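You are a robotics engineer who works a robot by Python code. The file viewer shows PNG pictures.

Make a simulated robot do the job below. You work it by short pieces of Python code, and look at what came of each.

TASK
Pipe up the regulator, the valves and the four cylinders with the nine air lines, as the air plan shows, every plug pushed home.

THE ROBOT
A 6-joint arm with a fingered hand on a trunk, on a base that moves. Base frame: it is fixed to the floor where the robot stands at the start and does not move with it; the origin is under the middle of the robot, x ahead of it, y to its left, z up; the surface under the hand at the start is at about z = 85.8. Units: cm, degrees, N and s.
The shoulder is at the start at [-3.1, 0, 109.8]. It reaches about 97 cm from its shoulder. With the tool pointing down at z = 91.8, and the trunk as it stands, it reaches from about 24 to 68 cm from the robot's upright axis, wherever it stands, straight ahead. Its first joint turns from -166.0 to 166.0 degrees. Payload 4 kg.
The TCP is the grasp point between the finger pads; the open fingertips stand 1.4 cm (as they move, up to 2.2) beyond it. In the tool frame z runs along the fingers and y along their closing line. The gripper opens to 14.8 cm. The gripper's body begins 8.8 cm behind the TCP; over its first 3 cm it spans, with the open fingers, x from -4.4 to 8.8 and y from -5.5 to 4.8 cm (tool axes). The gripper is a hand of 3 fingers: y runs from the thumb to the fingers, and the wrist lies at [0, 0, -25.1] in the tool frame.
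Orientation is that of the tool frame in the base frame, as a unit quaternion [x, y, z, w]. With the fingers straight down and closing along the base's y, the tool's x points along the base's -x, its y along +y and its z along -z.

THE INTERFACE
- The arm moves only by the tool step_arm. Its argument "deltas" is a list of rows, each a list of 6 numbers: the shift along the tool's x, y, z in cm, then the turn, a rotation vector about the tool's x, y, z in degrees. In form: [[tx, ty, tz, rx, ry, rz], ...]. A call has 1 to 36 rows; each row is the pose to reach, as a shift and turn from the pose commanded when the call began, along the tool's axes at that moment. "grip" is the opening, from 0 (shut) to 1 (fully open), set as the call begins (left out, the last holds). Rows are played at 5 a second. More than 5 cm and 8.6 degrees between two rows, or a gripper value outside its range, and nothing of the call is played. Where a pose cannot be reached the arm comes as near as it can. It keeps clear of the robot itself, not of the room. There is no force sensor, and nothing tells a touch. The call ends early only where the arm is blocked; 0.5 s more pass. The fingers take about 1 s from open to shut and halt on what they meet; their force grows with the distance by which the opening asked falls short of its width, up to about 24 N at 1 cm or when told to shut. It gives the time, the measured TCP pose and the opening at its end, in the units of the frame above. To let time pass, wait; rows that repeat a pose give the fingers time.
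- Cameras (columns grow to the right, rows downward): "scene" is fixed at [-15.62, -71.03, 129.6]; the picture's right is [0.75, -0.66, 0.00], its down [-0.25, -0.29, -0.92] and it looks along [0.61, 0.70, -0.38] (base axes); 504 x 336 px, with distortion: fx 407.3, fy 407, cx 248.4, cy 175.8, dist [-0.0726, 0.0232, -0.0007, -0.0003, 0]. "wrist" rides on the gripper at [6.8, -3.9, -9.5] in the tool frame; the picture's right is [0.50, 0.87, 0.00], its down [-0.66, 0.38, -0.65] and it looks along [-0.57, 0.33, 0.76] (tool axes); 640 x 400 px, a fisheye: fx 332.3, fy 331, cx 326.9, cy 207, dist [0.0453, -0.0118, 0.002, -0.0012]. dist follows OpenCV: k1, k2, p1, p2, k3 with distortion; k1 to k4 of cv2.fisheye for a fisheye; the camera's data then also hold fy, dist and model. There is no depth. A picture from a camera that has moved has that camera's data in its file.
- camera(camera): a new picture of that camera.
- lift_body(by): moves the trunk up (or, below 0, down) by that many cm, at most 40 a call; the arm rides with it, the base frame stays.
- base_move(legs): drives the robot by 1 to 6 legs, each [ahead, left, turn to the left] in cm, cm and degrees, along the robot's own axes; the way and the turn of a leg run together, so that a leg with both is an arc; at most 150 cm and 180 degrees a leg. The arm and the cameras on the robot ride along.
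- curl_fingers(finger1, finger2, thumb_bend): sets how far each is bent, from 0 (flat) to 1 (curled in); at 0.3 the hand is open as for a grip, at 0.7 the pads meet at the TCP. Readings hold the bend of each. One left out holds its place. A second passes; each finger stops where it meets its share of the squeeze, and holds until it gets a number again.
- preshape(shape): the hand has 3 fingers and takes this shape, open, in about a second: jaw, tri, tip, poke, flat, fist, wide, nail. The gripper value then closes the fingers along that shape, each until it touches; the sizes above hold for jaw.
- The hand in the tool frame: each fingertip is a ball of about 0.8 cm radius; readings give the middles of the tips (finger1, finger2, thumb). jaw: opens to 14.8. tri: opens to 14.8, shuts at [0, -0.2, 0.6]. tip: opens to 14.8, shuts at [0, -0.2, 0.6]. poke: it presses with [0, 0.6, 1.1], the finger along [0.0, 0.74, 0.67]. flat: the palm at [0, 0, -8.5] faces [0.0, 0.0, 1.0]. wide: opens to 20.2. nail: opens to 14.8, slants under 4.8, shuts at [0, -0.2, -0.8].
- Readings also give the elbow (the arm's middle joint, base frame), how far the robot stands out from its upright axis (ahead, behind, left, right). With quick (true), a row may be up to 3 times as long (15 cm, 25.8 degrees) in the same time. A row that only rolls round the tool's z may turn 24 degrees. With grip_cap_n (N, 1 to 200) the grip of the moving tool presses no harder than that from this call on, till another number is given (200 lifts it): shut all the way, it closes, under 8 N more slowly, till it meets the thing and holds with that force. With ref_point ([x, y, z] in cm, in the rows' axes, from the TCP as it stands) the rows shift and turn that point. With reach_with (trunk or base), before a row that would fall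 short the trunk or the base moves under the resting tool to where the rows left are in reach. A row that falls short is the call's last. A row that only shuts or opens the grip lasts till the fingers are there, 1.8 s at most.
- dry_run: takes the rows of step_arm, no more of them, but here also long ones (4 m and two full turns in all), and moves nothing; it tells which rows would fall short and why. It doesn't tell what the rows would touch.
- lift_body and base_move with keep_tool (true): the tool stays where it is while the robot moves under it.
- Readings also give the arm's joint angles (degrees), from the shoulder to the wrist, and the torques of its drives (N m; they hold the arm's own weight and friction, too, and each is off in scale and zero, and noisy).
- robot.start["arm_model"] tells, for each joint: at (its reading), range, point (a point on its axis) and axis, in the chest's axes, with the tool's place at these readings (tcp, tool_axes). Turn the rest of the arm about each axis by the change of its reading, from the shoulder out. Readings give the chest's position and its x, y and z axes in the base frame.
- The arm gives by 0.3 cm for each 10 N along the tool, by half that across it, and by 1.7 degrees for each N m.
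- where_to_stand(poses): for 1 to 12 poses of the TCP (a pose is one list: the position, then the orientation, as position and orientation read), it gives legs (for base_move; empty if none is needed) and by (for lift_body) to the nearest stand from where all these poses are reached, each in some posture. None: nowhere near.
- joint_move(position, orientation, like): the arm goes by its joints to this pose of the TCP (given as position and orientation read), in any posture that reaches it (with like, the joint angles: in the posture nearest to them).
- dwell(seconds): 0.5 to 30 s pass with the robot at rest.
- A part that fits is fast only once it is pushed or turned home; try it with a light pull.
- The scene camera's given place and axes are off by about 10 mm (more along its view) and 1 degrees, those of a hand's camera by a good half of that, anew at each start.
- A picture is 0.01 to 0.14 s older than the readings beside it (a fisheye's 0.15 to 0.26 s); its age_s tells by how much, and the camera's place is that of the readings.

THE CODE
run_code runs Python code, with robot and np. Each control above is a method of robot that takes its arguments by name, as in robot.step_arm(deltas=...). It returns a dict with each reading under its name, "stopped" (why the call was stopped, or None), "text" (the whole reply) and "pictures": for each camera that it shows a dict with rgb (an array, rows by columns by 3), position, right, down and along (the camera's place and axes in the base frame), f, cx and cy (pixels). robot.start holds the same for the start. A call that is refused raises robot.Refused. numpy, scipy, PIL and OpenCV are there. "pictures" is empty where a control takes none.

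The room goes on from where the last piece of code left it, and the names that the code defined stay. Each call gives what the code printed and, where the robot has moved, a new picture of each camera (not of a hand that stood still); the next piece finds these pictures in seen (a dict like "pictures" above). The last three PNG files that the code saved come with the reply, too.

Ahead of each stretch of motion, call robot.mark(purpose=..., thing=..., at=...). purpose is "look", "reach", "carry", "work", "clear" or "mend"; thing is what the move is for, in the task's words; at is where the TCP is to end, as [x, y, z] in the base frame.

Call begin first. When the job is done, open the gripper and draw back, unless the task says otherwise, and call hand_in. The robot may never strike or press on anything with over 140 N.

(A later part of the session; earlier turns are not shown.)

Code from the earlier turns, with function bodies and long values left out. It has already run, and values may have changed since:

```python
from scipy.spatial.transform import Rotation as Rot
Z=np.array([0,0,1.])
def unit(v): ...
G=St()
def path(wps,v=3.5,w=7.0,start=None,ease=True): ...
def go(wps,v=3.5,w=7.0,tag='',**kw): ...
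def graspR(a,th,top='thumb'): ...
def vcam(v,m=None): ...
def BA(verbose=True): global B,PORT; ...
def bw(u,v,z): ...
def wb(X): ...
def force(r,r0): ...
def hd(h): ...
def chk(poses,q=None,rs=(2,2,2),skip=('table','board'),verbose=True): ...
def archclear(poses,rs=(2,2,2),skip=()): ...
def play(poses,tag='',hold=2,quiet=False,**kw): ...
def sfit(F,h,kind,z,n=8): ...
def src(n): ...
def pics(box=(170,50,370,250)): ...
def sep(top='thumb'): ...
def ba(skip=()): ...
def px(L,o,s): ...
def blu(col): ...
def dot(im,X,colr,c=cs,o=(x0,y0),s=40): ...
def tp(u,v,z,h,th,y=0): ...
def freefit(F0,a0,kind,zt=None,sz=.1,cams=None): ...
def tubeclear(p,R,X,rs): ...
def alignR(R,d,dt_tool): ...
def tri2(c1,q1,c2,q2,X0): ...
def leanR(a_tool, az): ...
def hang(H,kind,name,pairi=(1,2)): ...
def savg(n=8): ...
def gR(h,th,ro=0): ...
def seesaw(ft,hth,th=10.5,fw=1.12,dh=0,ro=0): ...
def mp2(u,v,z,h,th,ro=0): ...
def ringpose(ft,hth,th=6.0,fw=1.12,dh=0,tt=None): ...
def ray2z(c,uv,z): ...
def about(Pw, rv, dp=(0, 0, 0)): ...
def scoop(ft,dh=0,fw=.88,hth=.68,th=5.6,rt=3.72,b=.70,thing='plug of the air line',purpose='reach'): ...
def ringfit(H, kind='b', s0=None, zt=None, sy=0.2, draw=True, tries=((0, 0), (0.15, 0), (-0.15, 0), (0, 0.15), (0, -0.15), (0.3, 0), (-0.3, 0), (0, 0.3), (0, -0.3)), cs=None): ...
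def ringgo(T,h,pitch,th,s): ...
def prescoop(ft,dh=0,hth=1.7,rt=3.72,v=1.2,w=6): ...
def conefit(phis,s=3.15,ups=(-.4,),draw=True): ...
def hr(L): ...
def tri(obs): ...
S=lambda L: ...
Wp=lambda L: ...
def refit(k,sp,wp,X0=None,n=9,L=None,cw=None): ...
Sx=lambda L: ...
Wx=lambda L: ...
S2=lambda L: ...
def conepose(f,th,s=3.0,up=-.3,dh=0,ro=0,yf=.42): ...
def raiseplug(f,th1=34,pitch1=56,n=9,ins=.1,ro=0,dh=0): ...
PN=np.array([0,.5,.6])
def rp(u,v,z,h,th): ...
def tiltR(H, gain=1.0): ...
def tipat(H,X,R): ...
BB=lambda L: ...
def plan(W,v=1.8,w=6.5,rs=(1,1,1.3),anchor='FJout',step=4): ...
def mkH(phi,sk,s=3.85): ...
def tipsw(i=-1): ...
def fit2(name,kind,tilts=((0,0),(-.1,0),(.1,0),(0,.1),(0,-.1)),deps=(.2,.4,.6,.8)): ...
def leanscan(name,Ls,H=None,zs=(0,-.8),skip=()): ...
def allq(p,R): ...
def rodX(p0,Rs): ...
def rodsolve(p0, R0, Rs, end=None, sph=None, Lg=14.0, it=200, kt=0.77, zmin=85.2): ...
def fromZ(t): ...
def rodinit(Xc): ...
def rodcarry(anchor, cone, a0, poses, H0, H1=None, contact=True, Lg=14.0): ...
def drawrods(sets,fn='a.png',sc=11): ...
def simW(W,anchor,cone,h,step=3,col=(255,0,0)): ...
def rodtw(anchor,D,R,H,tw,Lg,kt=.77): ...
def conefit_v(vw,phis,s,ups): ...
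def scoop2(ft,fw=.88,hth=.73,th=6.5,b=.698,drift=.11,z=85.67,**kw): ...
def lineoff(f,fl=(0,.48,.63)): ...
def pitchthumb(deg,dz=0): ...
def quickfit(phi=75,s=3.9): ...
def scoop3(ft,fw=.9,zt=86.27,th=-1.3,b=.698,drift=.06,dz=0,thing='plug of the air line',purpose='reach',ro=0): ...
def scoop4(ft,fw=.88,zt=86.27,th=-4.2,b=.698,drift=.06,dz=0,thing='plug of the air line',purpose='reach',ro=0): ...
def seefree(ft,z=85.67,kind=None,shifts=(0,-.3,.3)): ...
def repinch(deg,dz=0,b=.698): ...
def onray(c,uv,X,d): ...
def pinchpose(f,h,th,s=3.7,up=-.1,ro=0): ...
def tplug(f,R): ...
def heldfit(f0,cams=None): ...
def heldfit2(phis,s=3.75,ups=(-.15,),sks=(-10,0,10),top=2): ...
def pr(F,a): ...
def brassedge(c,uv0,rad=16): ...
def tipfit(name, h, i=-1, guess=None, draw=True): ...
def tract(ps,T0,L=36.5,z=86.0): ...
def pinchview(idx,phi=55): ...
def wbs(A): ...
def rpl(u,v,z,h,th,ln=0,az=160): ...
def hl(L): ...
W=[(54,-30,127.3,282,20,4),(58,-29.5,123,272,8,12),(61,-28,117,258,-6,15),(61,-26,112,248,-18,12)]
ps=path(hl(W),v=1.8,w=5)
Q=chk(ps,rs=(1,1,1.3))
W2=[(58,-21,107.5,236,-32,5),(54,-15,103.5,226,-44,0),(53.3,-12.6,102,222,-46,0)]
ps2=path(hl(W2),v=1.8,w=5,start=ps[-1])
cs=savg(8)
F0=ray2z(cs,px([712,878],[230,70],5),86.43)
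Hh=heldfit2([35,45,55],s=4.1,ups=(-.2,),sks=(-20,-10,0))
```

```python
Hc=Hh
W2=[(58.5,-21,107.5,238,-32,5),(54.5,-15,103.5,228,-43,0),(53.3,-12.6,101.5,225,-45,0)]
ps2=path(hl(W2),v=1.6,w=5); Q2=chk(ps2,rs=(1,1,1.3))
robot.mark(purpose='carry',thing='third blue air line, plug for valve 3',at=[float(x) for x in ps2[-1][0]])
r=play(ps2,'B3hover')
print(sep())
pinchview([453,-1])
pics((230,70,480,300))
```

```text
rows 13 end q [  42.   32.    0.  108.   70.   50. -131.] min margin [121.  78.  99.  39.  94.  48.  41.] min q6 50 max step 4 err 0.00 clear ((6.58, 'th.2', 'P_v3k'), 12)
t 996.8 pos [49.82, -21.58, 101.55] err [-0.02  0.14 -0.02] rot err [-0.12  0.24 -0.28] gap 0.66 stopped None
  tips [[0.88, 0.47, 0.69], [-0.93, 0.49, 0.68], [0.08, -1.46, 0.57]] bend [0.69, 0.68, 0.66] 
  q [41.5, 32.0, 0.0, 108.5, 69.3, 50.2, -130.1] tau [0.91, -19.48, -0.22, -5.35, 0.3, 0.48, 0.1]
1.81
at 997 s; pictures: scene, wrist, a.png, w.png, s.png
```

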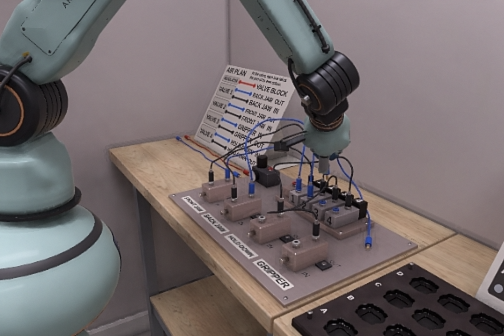

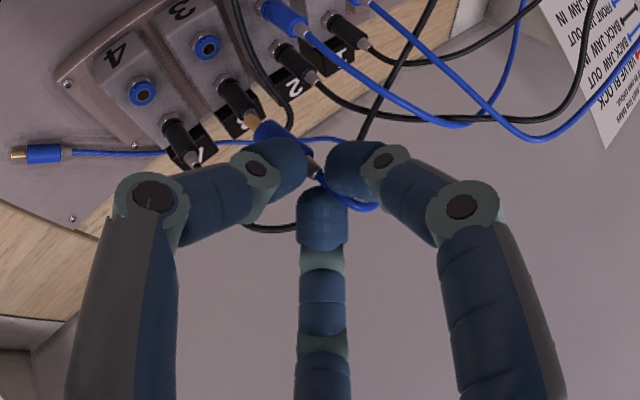

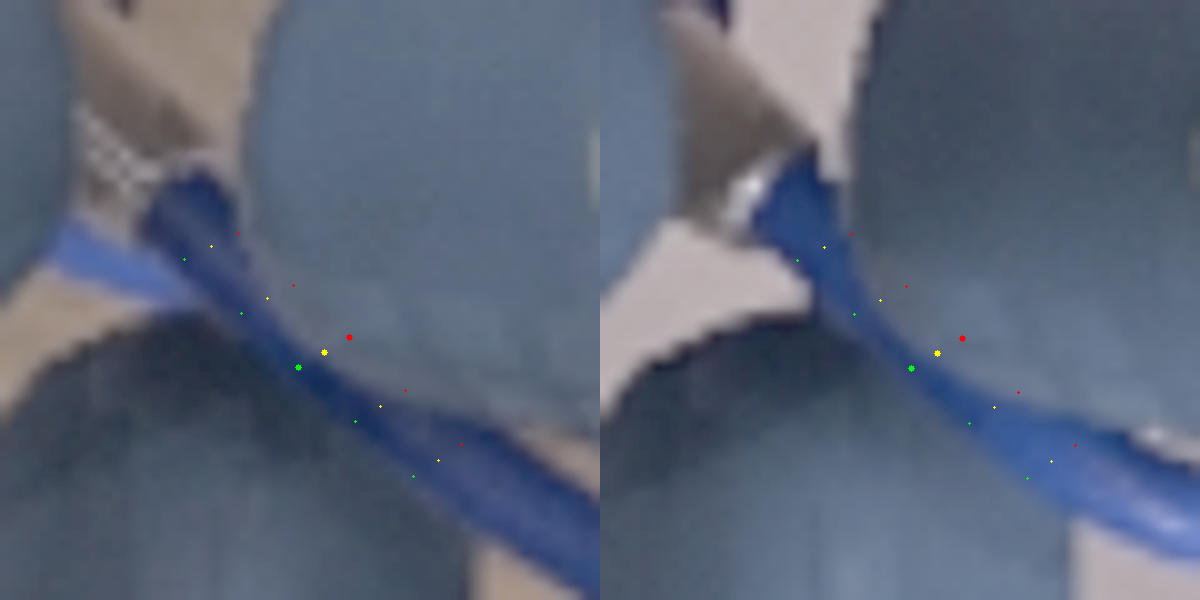

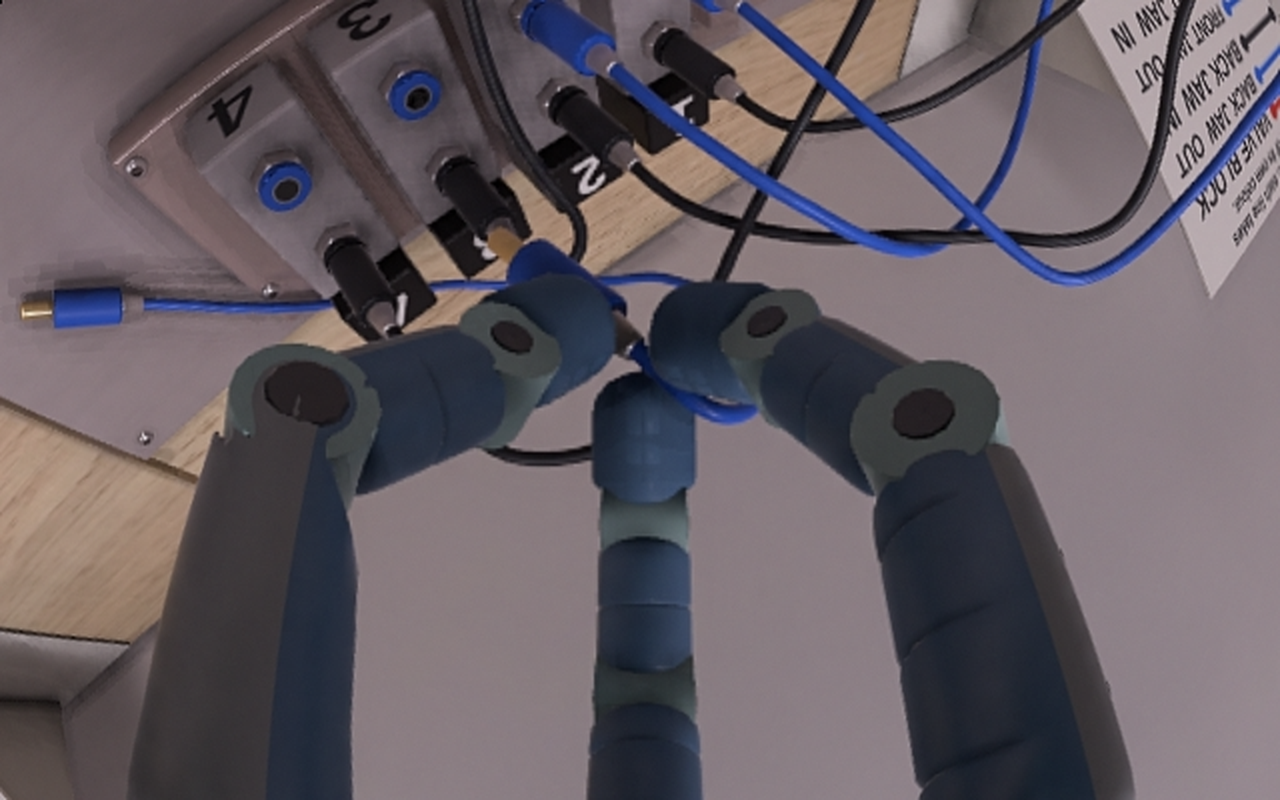

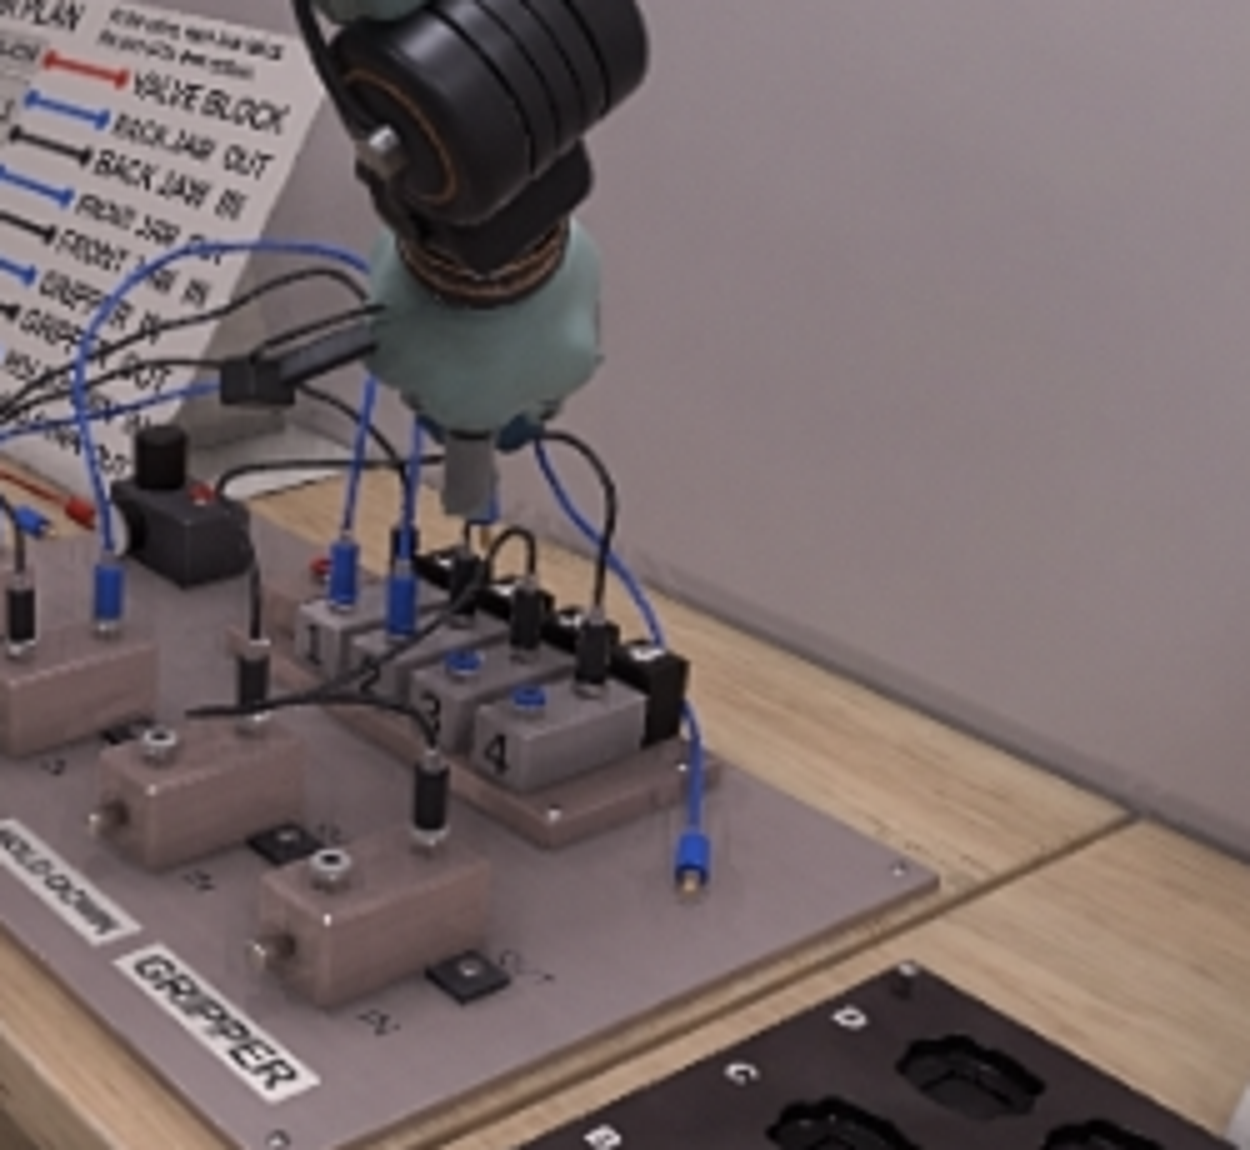

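```python
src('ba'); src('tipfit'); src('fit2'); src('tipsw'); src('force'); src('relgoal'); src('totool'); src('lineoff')
ba()
H=hang(Hh,'b','v3b',pairi=(0,1))
```

```text
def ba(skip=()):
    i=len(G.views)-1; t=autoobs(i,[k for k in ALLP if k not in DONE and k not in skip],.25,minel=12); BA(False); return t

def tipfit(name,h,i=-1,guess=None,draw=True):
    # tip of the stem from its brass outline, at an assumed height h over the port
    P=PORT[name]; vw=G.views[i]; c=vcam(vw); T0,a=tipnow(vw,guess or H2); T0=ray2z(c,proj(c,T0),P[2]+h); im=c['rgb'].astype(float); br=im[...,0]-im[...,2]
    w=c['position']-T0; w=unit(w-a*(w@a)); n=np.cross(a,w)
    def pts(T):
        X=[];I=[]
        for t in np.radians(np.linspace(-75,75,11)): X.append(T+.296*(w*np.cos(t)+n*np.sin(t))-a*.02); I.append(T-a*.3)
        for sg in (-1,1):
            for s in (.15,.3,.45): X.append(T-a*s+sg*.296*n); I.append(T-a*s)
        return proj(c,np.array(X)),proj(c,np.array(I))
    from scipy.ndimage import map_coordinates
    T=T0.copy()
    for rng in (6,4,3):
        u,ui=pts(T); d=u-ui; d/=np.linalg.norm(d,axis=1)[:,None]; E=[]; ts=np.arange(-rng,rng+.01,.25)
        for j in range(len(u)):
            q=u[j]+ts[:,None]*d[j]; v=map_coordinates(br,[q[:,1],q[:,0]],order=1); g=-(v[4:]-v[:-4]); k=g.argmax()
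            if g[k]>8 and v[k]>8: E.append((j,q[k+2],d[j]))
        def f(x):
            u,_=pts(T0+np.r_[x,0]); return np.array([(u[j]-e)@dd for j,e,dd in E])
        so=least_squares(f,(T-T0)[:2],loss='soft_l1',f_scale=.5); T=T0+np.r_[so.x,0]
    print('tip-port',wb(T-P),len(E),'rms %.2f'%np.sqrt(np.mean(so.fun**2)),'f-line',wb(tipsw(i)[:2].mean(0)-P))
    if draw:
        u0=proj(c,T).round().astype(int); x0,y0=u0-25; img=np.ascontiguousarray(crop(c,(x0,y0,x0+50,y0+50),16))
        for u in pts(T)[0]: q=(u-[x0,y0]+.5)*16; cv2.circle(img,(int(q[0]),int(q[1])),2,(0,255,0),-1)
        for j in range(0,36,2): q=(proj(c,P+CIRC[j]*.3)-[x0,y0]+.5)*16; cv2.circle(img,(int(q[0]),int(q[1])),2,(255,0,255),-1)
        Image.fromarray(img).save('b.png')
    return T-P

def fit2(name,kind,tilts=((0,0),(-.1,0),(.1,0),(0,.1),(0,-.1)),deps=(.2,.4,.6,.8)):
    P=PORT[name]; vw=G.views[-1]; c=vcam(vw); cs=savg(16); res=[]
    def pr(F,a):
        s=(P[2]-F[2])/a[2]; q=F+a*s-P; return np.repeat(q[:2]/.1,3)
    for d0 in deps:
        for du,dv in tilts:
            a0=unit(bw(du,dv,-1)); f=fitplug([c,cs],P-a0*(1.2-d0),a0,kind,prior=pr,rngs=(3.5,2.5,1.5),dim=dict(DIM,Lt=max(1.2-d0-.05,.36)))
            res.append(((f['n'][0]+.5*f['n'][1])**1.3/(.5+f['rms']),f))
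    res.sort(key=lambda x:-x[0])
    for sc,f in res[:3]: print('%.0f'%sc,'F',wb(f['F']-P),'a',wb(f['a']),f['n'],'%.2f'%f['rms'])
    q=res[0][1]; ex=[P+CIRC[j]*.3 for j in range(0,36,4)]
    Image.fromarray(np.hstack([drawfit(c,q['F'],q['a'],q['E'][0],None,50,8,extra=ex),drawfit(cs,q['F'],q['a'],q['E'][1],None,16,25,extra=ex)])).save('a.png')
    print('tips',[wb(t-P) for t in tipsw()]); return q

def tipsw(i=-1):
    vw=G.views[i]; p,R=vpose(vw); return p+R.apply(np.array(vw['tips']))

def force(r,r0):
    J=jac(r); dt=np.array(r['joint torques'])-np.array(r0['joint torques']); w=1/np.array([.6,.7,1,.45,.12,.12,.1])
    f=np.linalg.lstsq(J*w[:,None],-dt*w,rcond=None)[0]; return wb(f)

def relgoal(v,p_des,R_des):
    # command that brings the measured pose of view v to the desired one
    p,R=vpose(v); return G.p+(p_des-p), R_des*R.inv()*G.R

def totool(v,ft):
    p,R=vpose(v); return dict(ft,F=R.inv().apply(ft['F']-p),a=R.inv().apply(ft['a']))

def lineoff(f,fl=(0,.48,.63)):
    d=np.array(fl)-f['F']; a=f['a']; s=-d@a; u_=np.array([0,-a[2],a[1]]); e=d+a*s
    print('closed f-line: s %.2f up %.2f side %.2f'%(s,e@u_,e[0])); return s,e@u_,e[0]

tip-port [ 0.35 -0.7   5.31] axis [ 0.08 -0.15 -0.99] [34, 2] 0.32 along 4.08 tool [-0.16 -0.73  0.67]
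at 997 s; pictures: a.png
```

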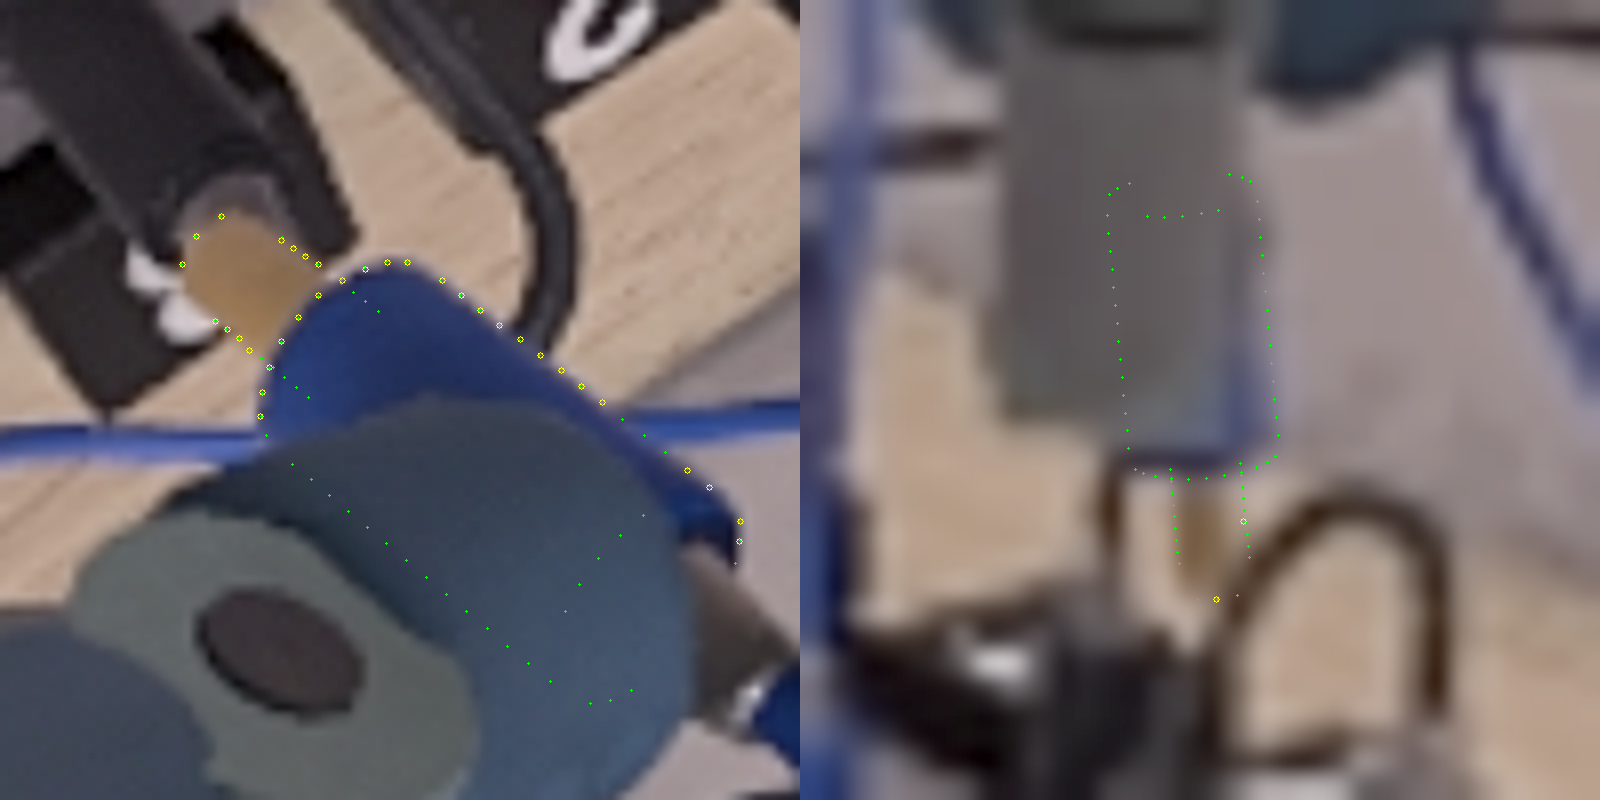

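```python
R1=tiltR(H,1.0); g=tipat(H,PORT['v3b']+Z*1.1,R1)
ps=path([g],v=1.2,w=4); Q=chk(ps,rs=(1,1,1.3)); print(archclear(ps,rs=(1,1,1.3))[:3])
robot.mark(purpose='carry',thing='third blue air line, plug into valve 3',at=[float(x) for x in ps[-1][0]])
r=play(ps,'B3p1'); rfree=r
ba(['v3b'])
H=hang(H,'b','v3b',pairi=(0,1))
pics((270,110,420,260))
```

```text
rows 5 end q [  43.   41.    0.  103.   68.   57. -127.] min margin [121.  77.  99.  39.  94.  58.  42.] min q6 51 max step 2 err 0.01 clear ((3.2, 'f2.2', 'P_v3k'), 4)
[(1.1, 'f2.2', 'K3', 4), (2.3, 'f2.1', 'K4', 4), (5.3, 'f1.2', 'B2', 4)]
t 998.5 pos [49.91, -21.58, 97.28] err [ 0.01  0.25 -0.1 ] rot err [ 0.22  0.17 -0.  ] gap 0.66 stopped None
  tips [[0.88, 0.47, 0.69], [-0.93, 0.49, 0.68], [0.08, -1.46, 0.57]] bend [0.69, 0.68, 0.66] 
  q [42.9, 40.9, 0.0, 102.8, 68.5, 56.9, -126.6] tau [1.35, -19.88, 0.02, -5.09, 0.41, 0.46, 0.0]
tip-port [-0.08  0.12  1.11] axis [ 0.02  0.   -1.  ] [38, 0] 0.37 along 4.01 tool [-0.17 -0.72  0.67]
at 999 s; pictures: scene, wrist, a.png, w.png, s.png
```

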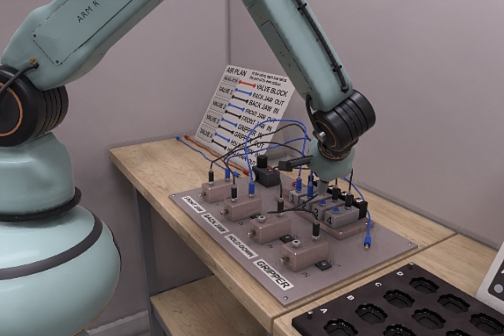

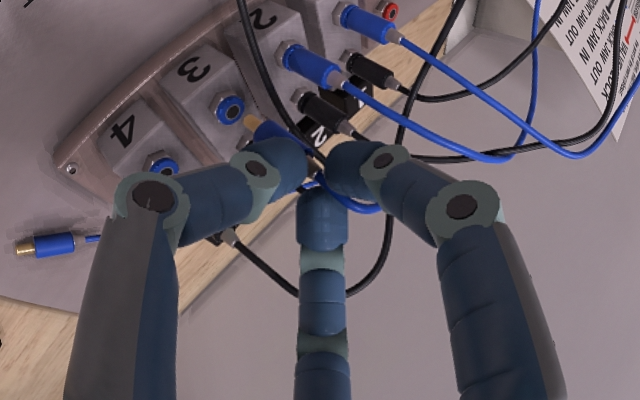

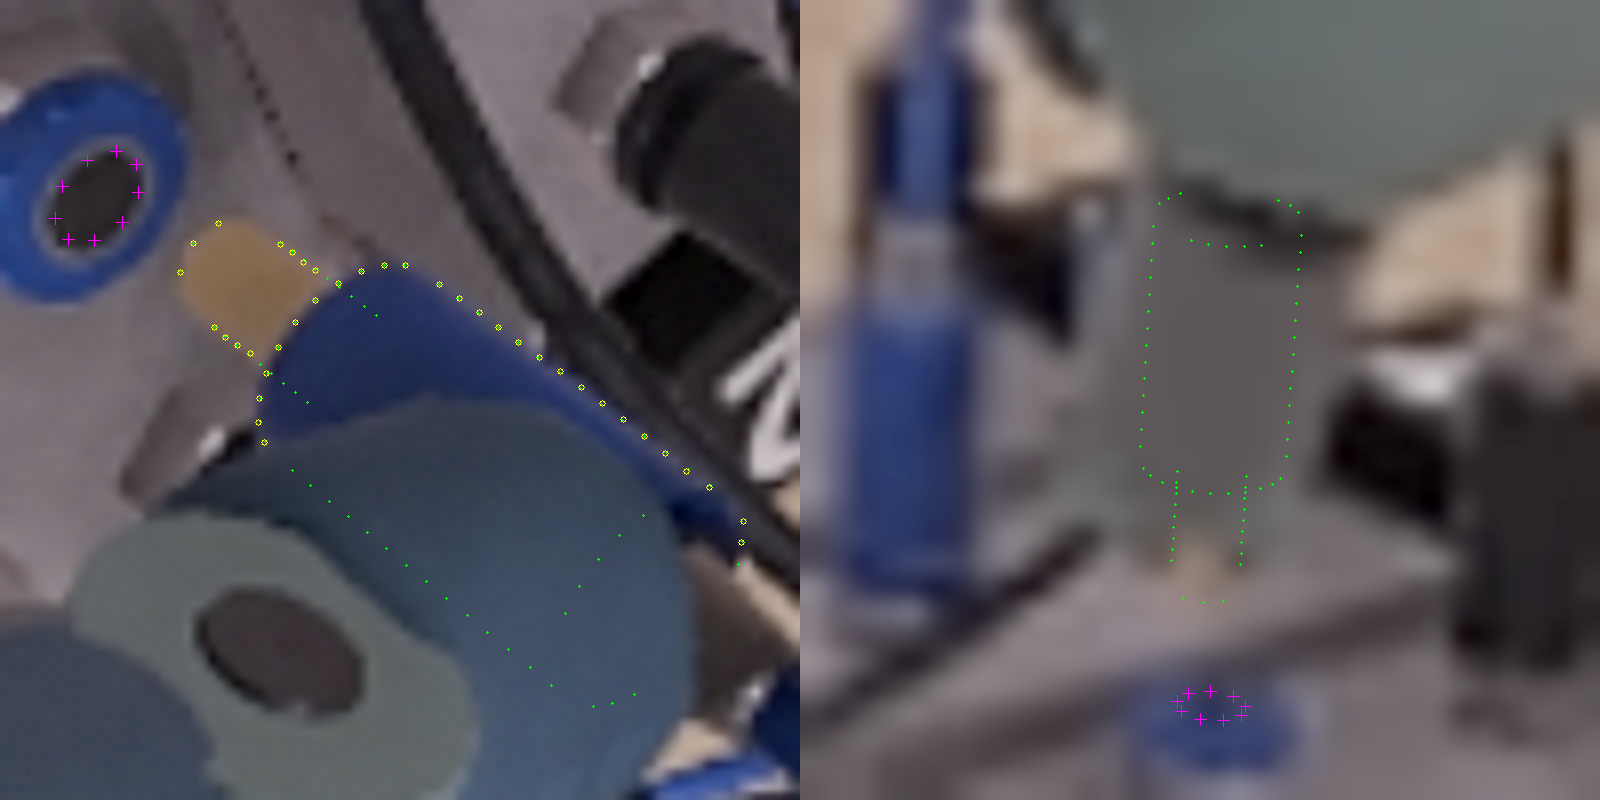

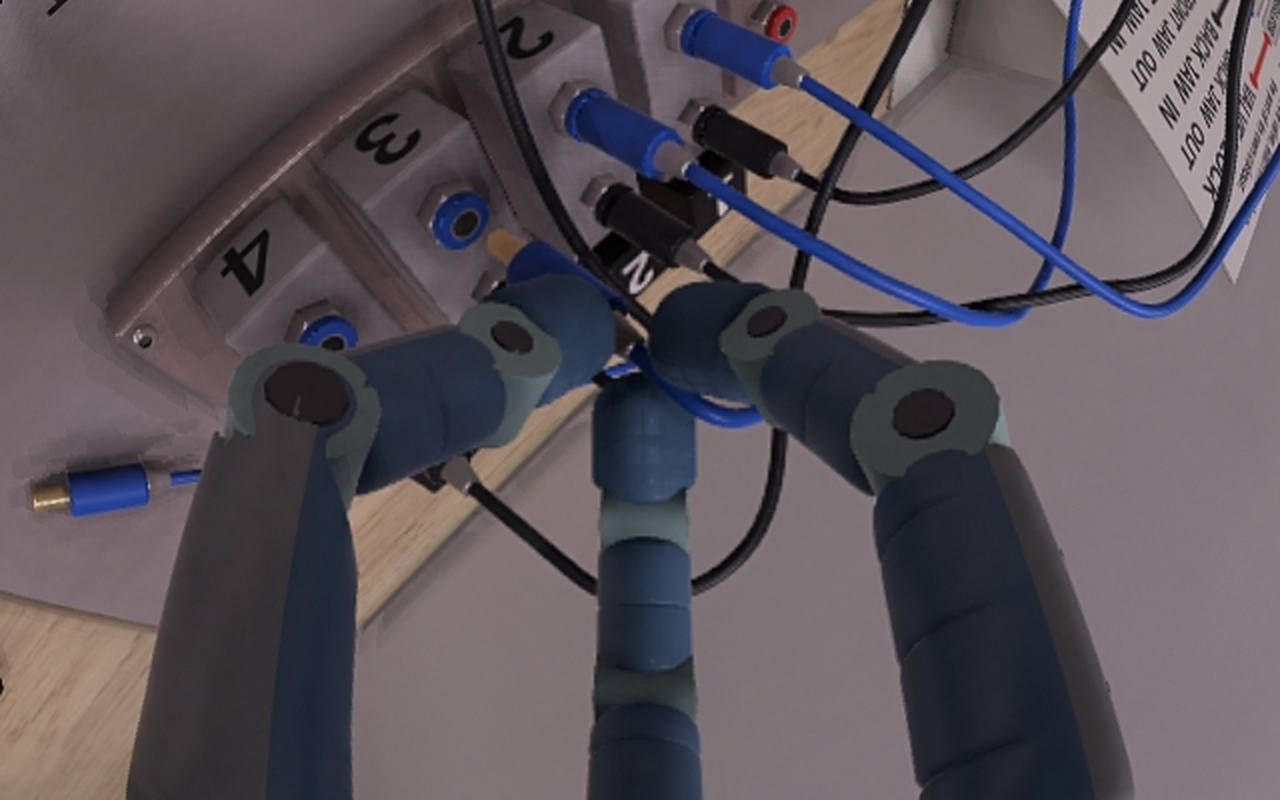

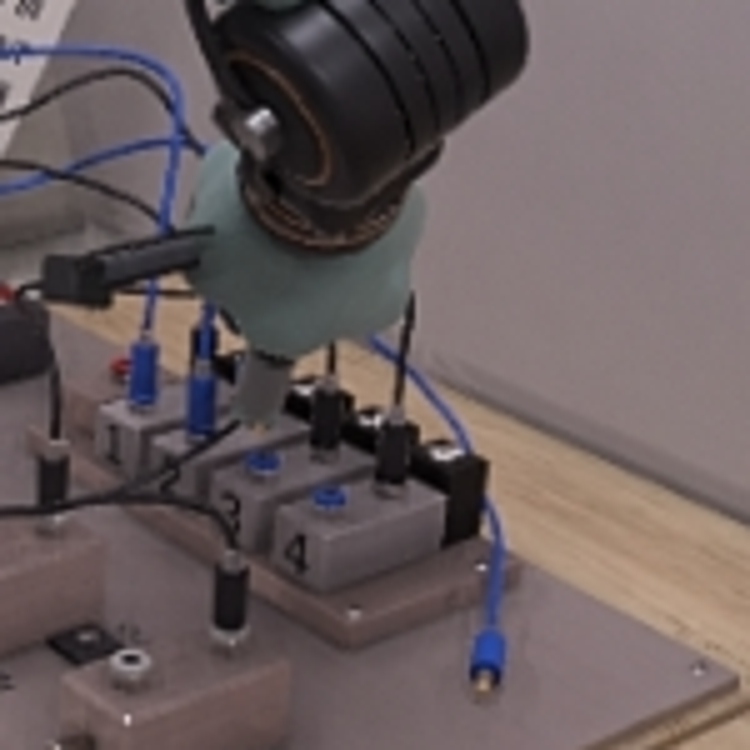

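```python
P=PORT['v3b']; c=vcam(G.views[-1]); ray=unit(P+Z*1.1-c['position']); print('ray',wb(ray))
Hh=heldfit2([42,48],s=4.1,ups=(-.2,0),sks=(-15,-8))
fl=tipsw()[:2].mean(0)-P; print(wb(fl))
for h in (1.1,1.2,1.3): tipfit('v3b',h,guess=H)
```

```text
ray [ 0.74  0.19 -0.65]
phi 49.1 skew -9.2 | along -4.18 up 0.16 side 0.06 n [38] rms 0.48
phi 49.1 skew -9.1 | along -4.17 up 0.14 side 0.06 n [38] rms 0.48
[0.09 0.08 6.33]
tip-port [-0.08  0.12  1.1 ] 17 rms 0.30 f-line [0.09 0.08 6.33]
tip-port [-0.18  0.09  1.2 ] 17 rms 0.34 f-line [0.09 0.08 6.33]
tip-port [-0.29  0.06  1.3 ] 17 rms 0.37 f-line [0.09 0.08 6.33]
at 999 s; pictures: a.png, b.png
```

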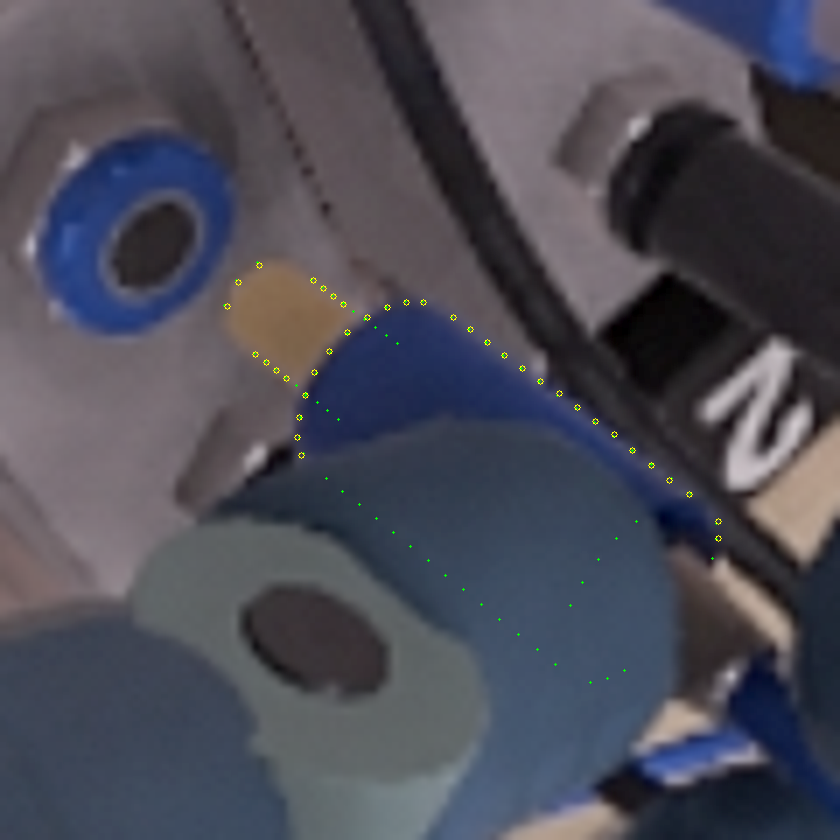

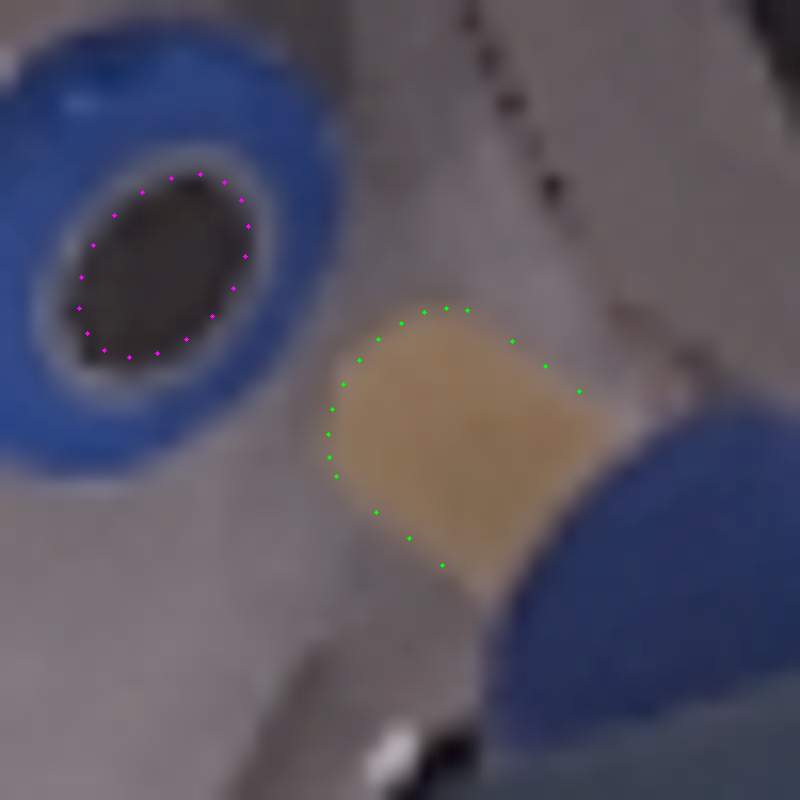

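```python
r=go([(G.p+bw(.11,-.14,-.85),G.R)],v=.5,tag='B3p03')
ba(['v3b'])
fl=tipsw()[:2].mean(0)-P; print(wb(fl))
for h in (.2,.3,.4): tipfit('v3b',h,guess=H)
tipfit('v3b',fl[2]-5.2,guess=H)
Hh=heldfit2([42,48],s=4.1,ups=(-.2,0),sks=(-15,-8))
```

```text
t 999.6 pos [50.05, -21.79, 96.46] err [ 0.07  0.19 -0.07] rot err [ 0.23  0.11 -0.19] gap 0.66 stopped None
  tips [[0.88, 0.47, 0.69], [-0.93, 0.49, 0.68], [0.08, -1.46, 0.57]] bend [0.69, 0.68, 0.66] 
  q [43.0, 42.1, 0.0, 102.4, 68.9, 56.7, -127.5] tau [1.07, -21.14, 0.12, -4.6, 0.41, 0.51, 0.01]
[ 0.16 -0.07  5.43]
tip-port [-0.05  0.04  0.2 ] 17 rms 0.30 f-line [ 0.16 -0.07  5.43]
tip-port [-0.16  0.02  0.3 ] 17 rms 0.30 f-line [ 0.16 -0.07  5.43]
tip-port [-0.27 -0.01  0.4 ] 17 rms 0.31 f-line [ 0.16 -0.07  5.43]
tip-port [-0.09  0.04  0.23] 17 rms 0.30 f-line [ 0.16 -0.07  5.43]
phi 48.7 skew -8.5 | along -4.21 up 0.19 side 0.05 n [36] rms 0.48
phi 48.7 skew -8.5 | along -4.21 up 0.20 side 0.05 n [36] rms 0.48
at 1000 s; pictures: scene, wrist, b.png, a.png
```

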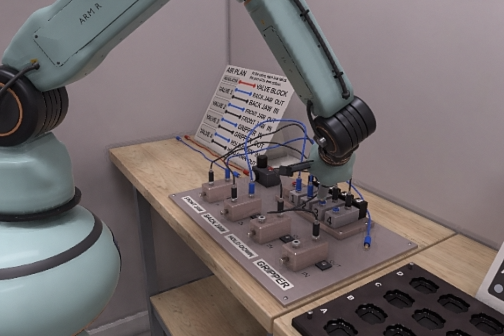

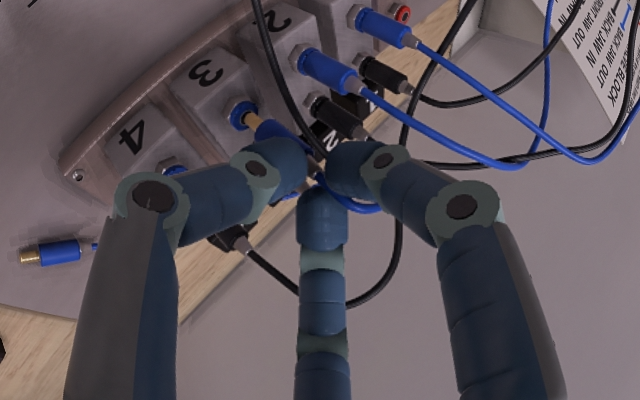

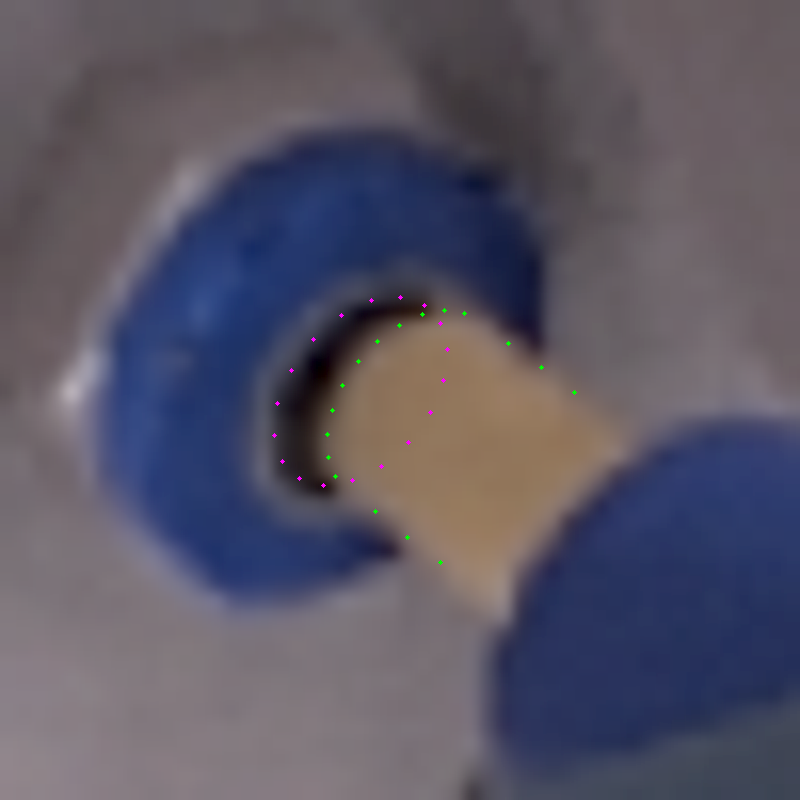

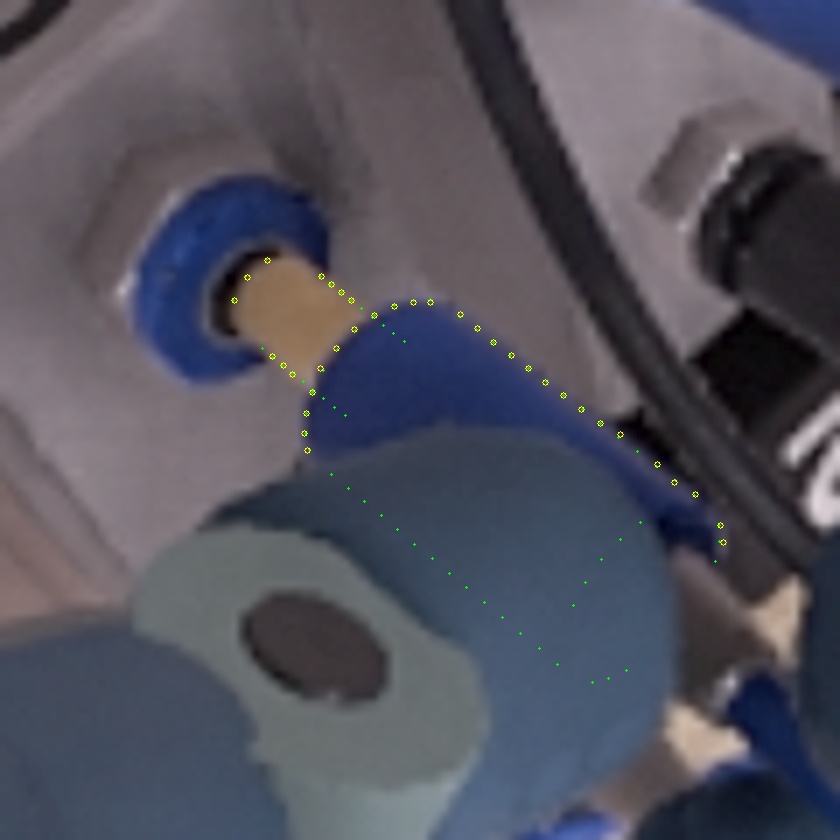

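```python
rfree=G.r
r=go([(G.p+bw(.04,-.03,-.36),G.R)],v=.4,tag='B3in0')
ba(['v3b'])
fl=tipsw()[:2].mean(0)-P; print(wb(fl),force(G.r,rfree))
tipfit('v3b',0,guess=H)
Hh=heldfit2([42,48],s=4.1,ups=(-.2,0),sks=(-15,-8))
```

```text
t 1000.3 pos [50.0, -21.74, 96.21] err [-0.02  0.28  0.04] rot err [ 0.08  0.13 -0.06] gap 0.66 stopped None
  tips [[0.88, 0.47, 0.69], [-0.93, 0.49, 0.68], [0.08, -1.46, 0.57]] bend [0.69, 0.68, 0.66] 
  q [42.9, 42.6, 0.0, 102.1, 69.1, 56.6, -127.7] tau [1.18, -21.08, -0.02, -4.69, 0.43, 0.52, 0.08]
[ 0.24 -0.1   5.16] [-0.01  0.09 -0.13]
tip-port [0.45 0.08 0.  ] 5 rms 0.27 f-line [ 0.24 -0.1   5.16]
phi 49.8 skew -8.2 | along -4.17 up 0.18 side 0.02 n [29] rms 0.28
phi 49.8 skew -8.1 | along -4.16 up 0.17 side 0.02 n [29] rms 0.28
at 1000 s; pictures: scene, wrist, b.png, a.png
```

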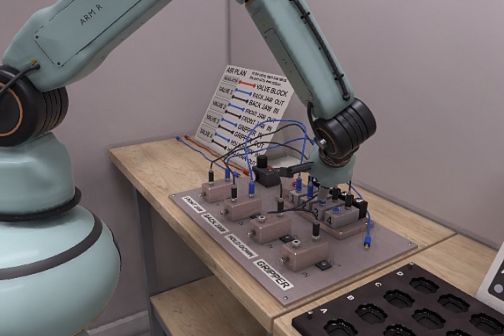

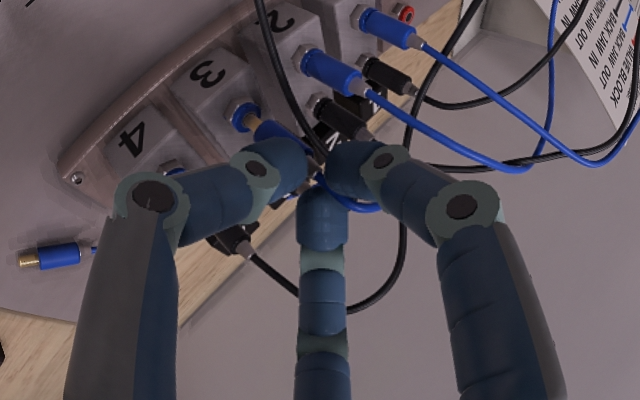

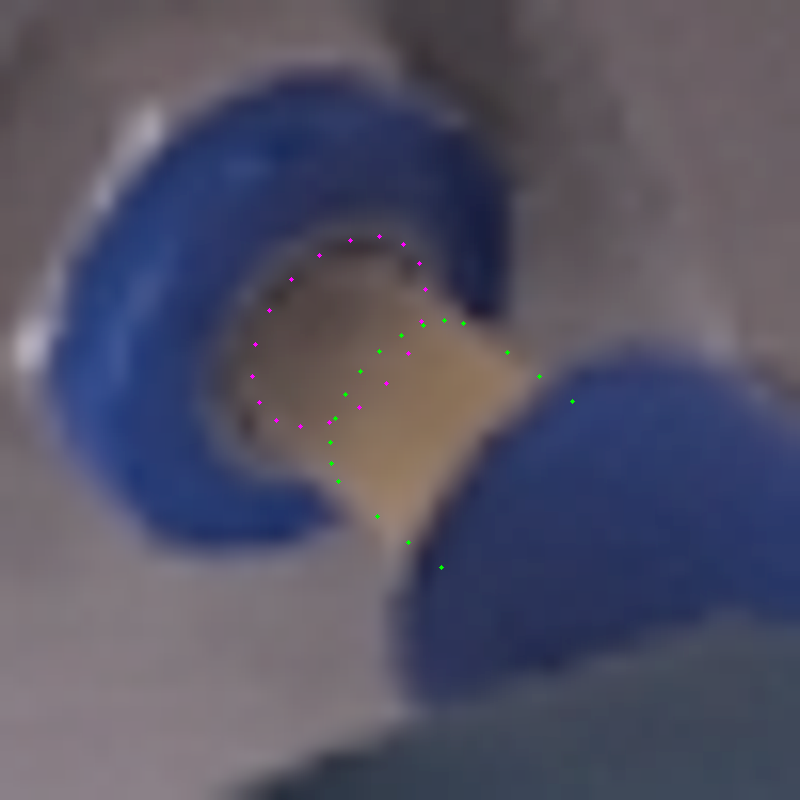

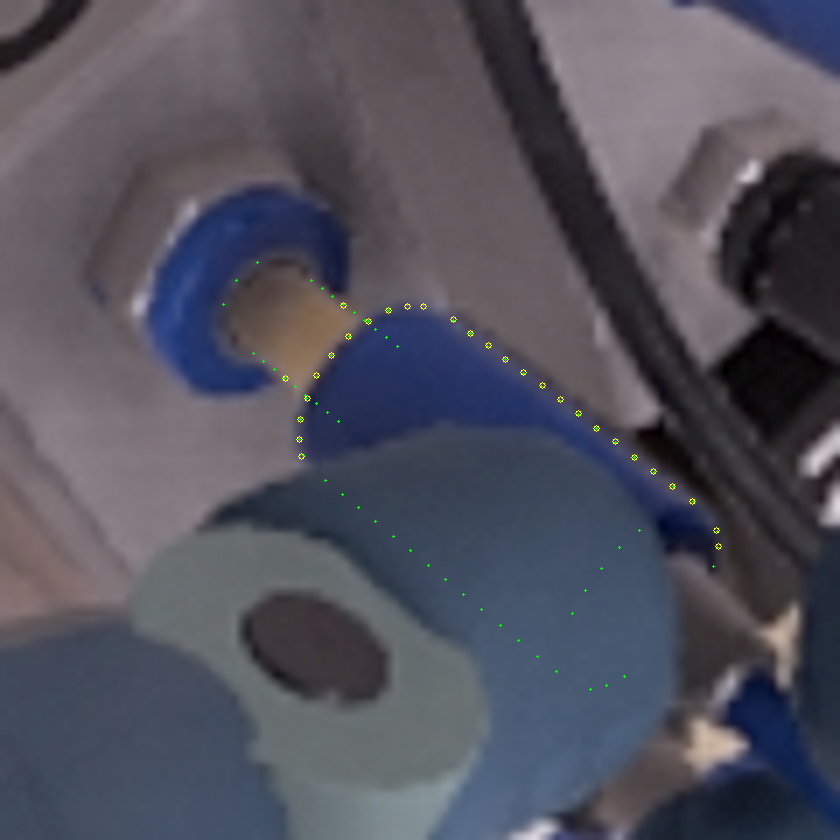

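```python
robot.mark(purpose='work',thing='third blue air line, push plug into valve 3',at=[float(x) for x in G.p-Z*1.2])
r=go([(G.p+bw(-.08,.03,-.62),G.R)],v=.35,tag='B3in1')
ba(['v3b'])
fl=tipsw()[:2].mean(0)-P; print(wb(fl),force(G.r,rfree))
q=fit2('v3b','b')
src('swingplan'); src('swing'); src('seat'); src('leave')
```

```text
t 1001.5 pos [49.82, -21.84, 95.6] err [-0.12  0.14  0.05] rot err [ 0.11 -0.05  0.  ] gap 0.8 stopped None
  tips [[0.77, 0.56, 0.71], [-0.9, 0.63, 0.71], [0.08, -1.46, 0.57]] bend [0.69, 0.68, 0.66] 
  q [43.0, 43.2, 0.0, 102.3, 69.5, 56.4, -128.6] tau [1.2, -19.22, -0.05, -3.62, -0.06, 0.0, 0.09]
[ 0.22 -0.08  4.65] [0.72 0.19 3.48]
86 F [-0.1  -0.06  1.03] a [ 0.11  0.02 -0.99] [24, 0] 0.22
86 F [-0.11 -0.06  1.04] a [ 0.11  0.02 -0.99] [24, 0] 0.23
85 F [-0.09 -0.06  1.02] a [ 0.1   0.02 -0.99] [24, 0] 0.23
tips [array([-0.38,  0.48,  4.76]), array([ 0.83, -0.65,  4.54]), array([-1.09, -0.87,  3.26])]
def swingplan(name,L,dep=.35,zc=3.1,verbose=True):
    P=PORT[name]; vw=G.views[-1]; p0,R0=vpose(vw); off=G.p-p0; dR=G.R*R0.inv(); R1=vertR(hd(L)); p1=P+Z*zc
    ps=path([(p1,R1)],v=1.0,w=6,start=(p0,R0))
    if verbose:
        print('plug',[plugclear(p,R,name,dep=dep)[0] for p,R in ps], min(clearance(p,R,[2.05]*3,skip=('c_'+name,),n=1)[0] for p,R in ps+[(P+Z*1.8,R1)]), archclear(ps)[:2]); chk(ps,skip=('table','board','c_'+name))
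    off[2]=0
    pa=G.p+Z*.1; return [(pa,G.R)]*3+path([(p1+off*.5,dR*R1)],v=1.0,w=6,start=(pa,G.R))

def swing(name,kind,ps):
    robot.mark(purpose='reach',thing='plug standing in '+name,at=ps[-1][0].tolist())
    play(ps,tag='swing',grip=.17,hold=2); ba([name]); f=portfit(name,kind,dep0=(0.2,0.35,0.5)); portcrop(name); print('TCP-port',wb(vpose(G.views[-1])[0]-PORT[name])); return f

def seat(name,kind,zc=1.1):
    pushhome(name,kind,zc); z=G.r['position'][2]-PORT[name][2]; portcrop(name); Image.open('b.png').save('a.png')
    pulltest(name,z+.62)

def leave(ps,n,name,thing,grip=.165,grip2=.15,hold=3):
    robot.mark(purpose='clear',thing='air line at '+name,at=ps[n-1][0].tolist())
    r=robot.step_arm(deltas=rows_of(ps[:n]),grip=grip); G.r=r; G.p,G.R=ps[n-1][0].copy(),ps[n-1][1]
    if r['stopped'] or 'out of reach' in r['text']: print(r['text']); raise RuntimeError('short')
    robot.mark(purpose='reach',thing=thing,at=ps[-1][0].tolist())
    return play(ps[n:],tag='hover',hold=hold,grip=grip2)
at 1002 s; pictures: scene, wrist, a.png
```

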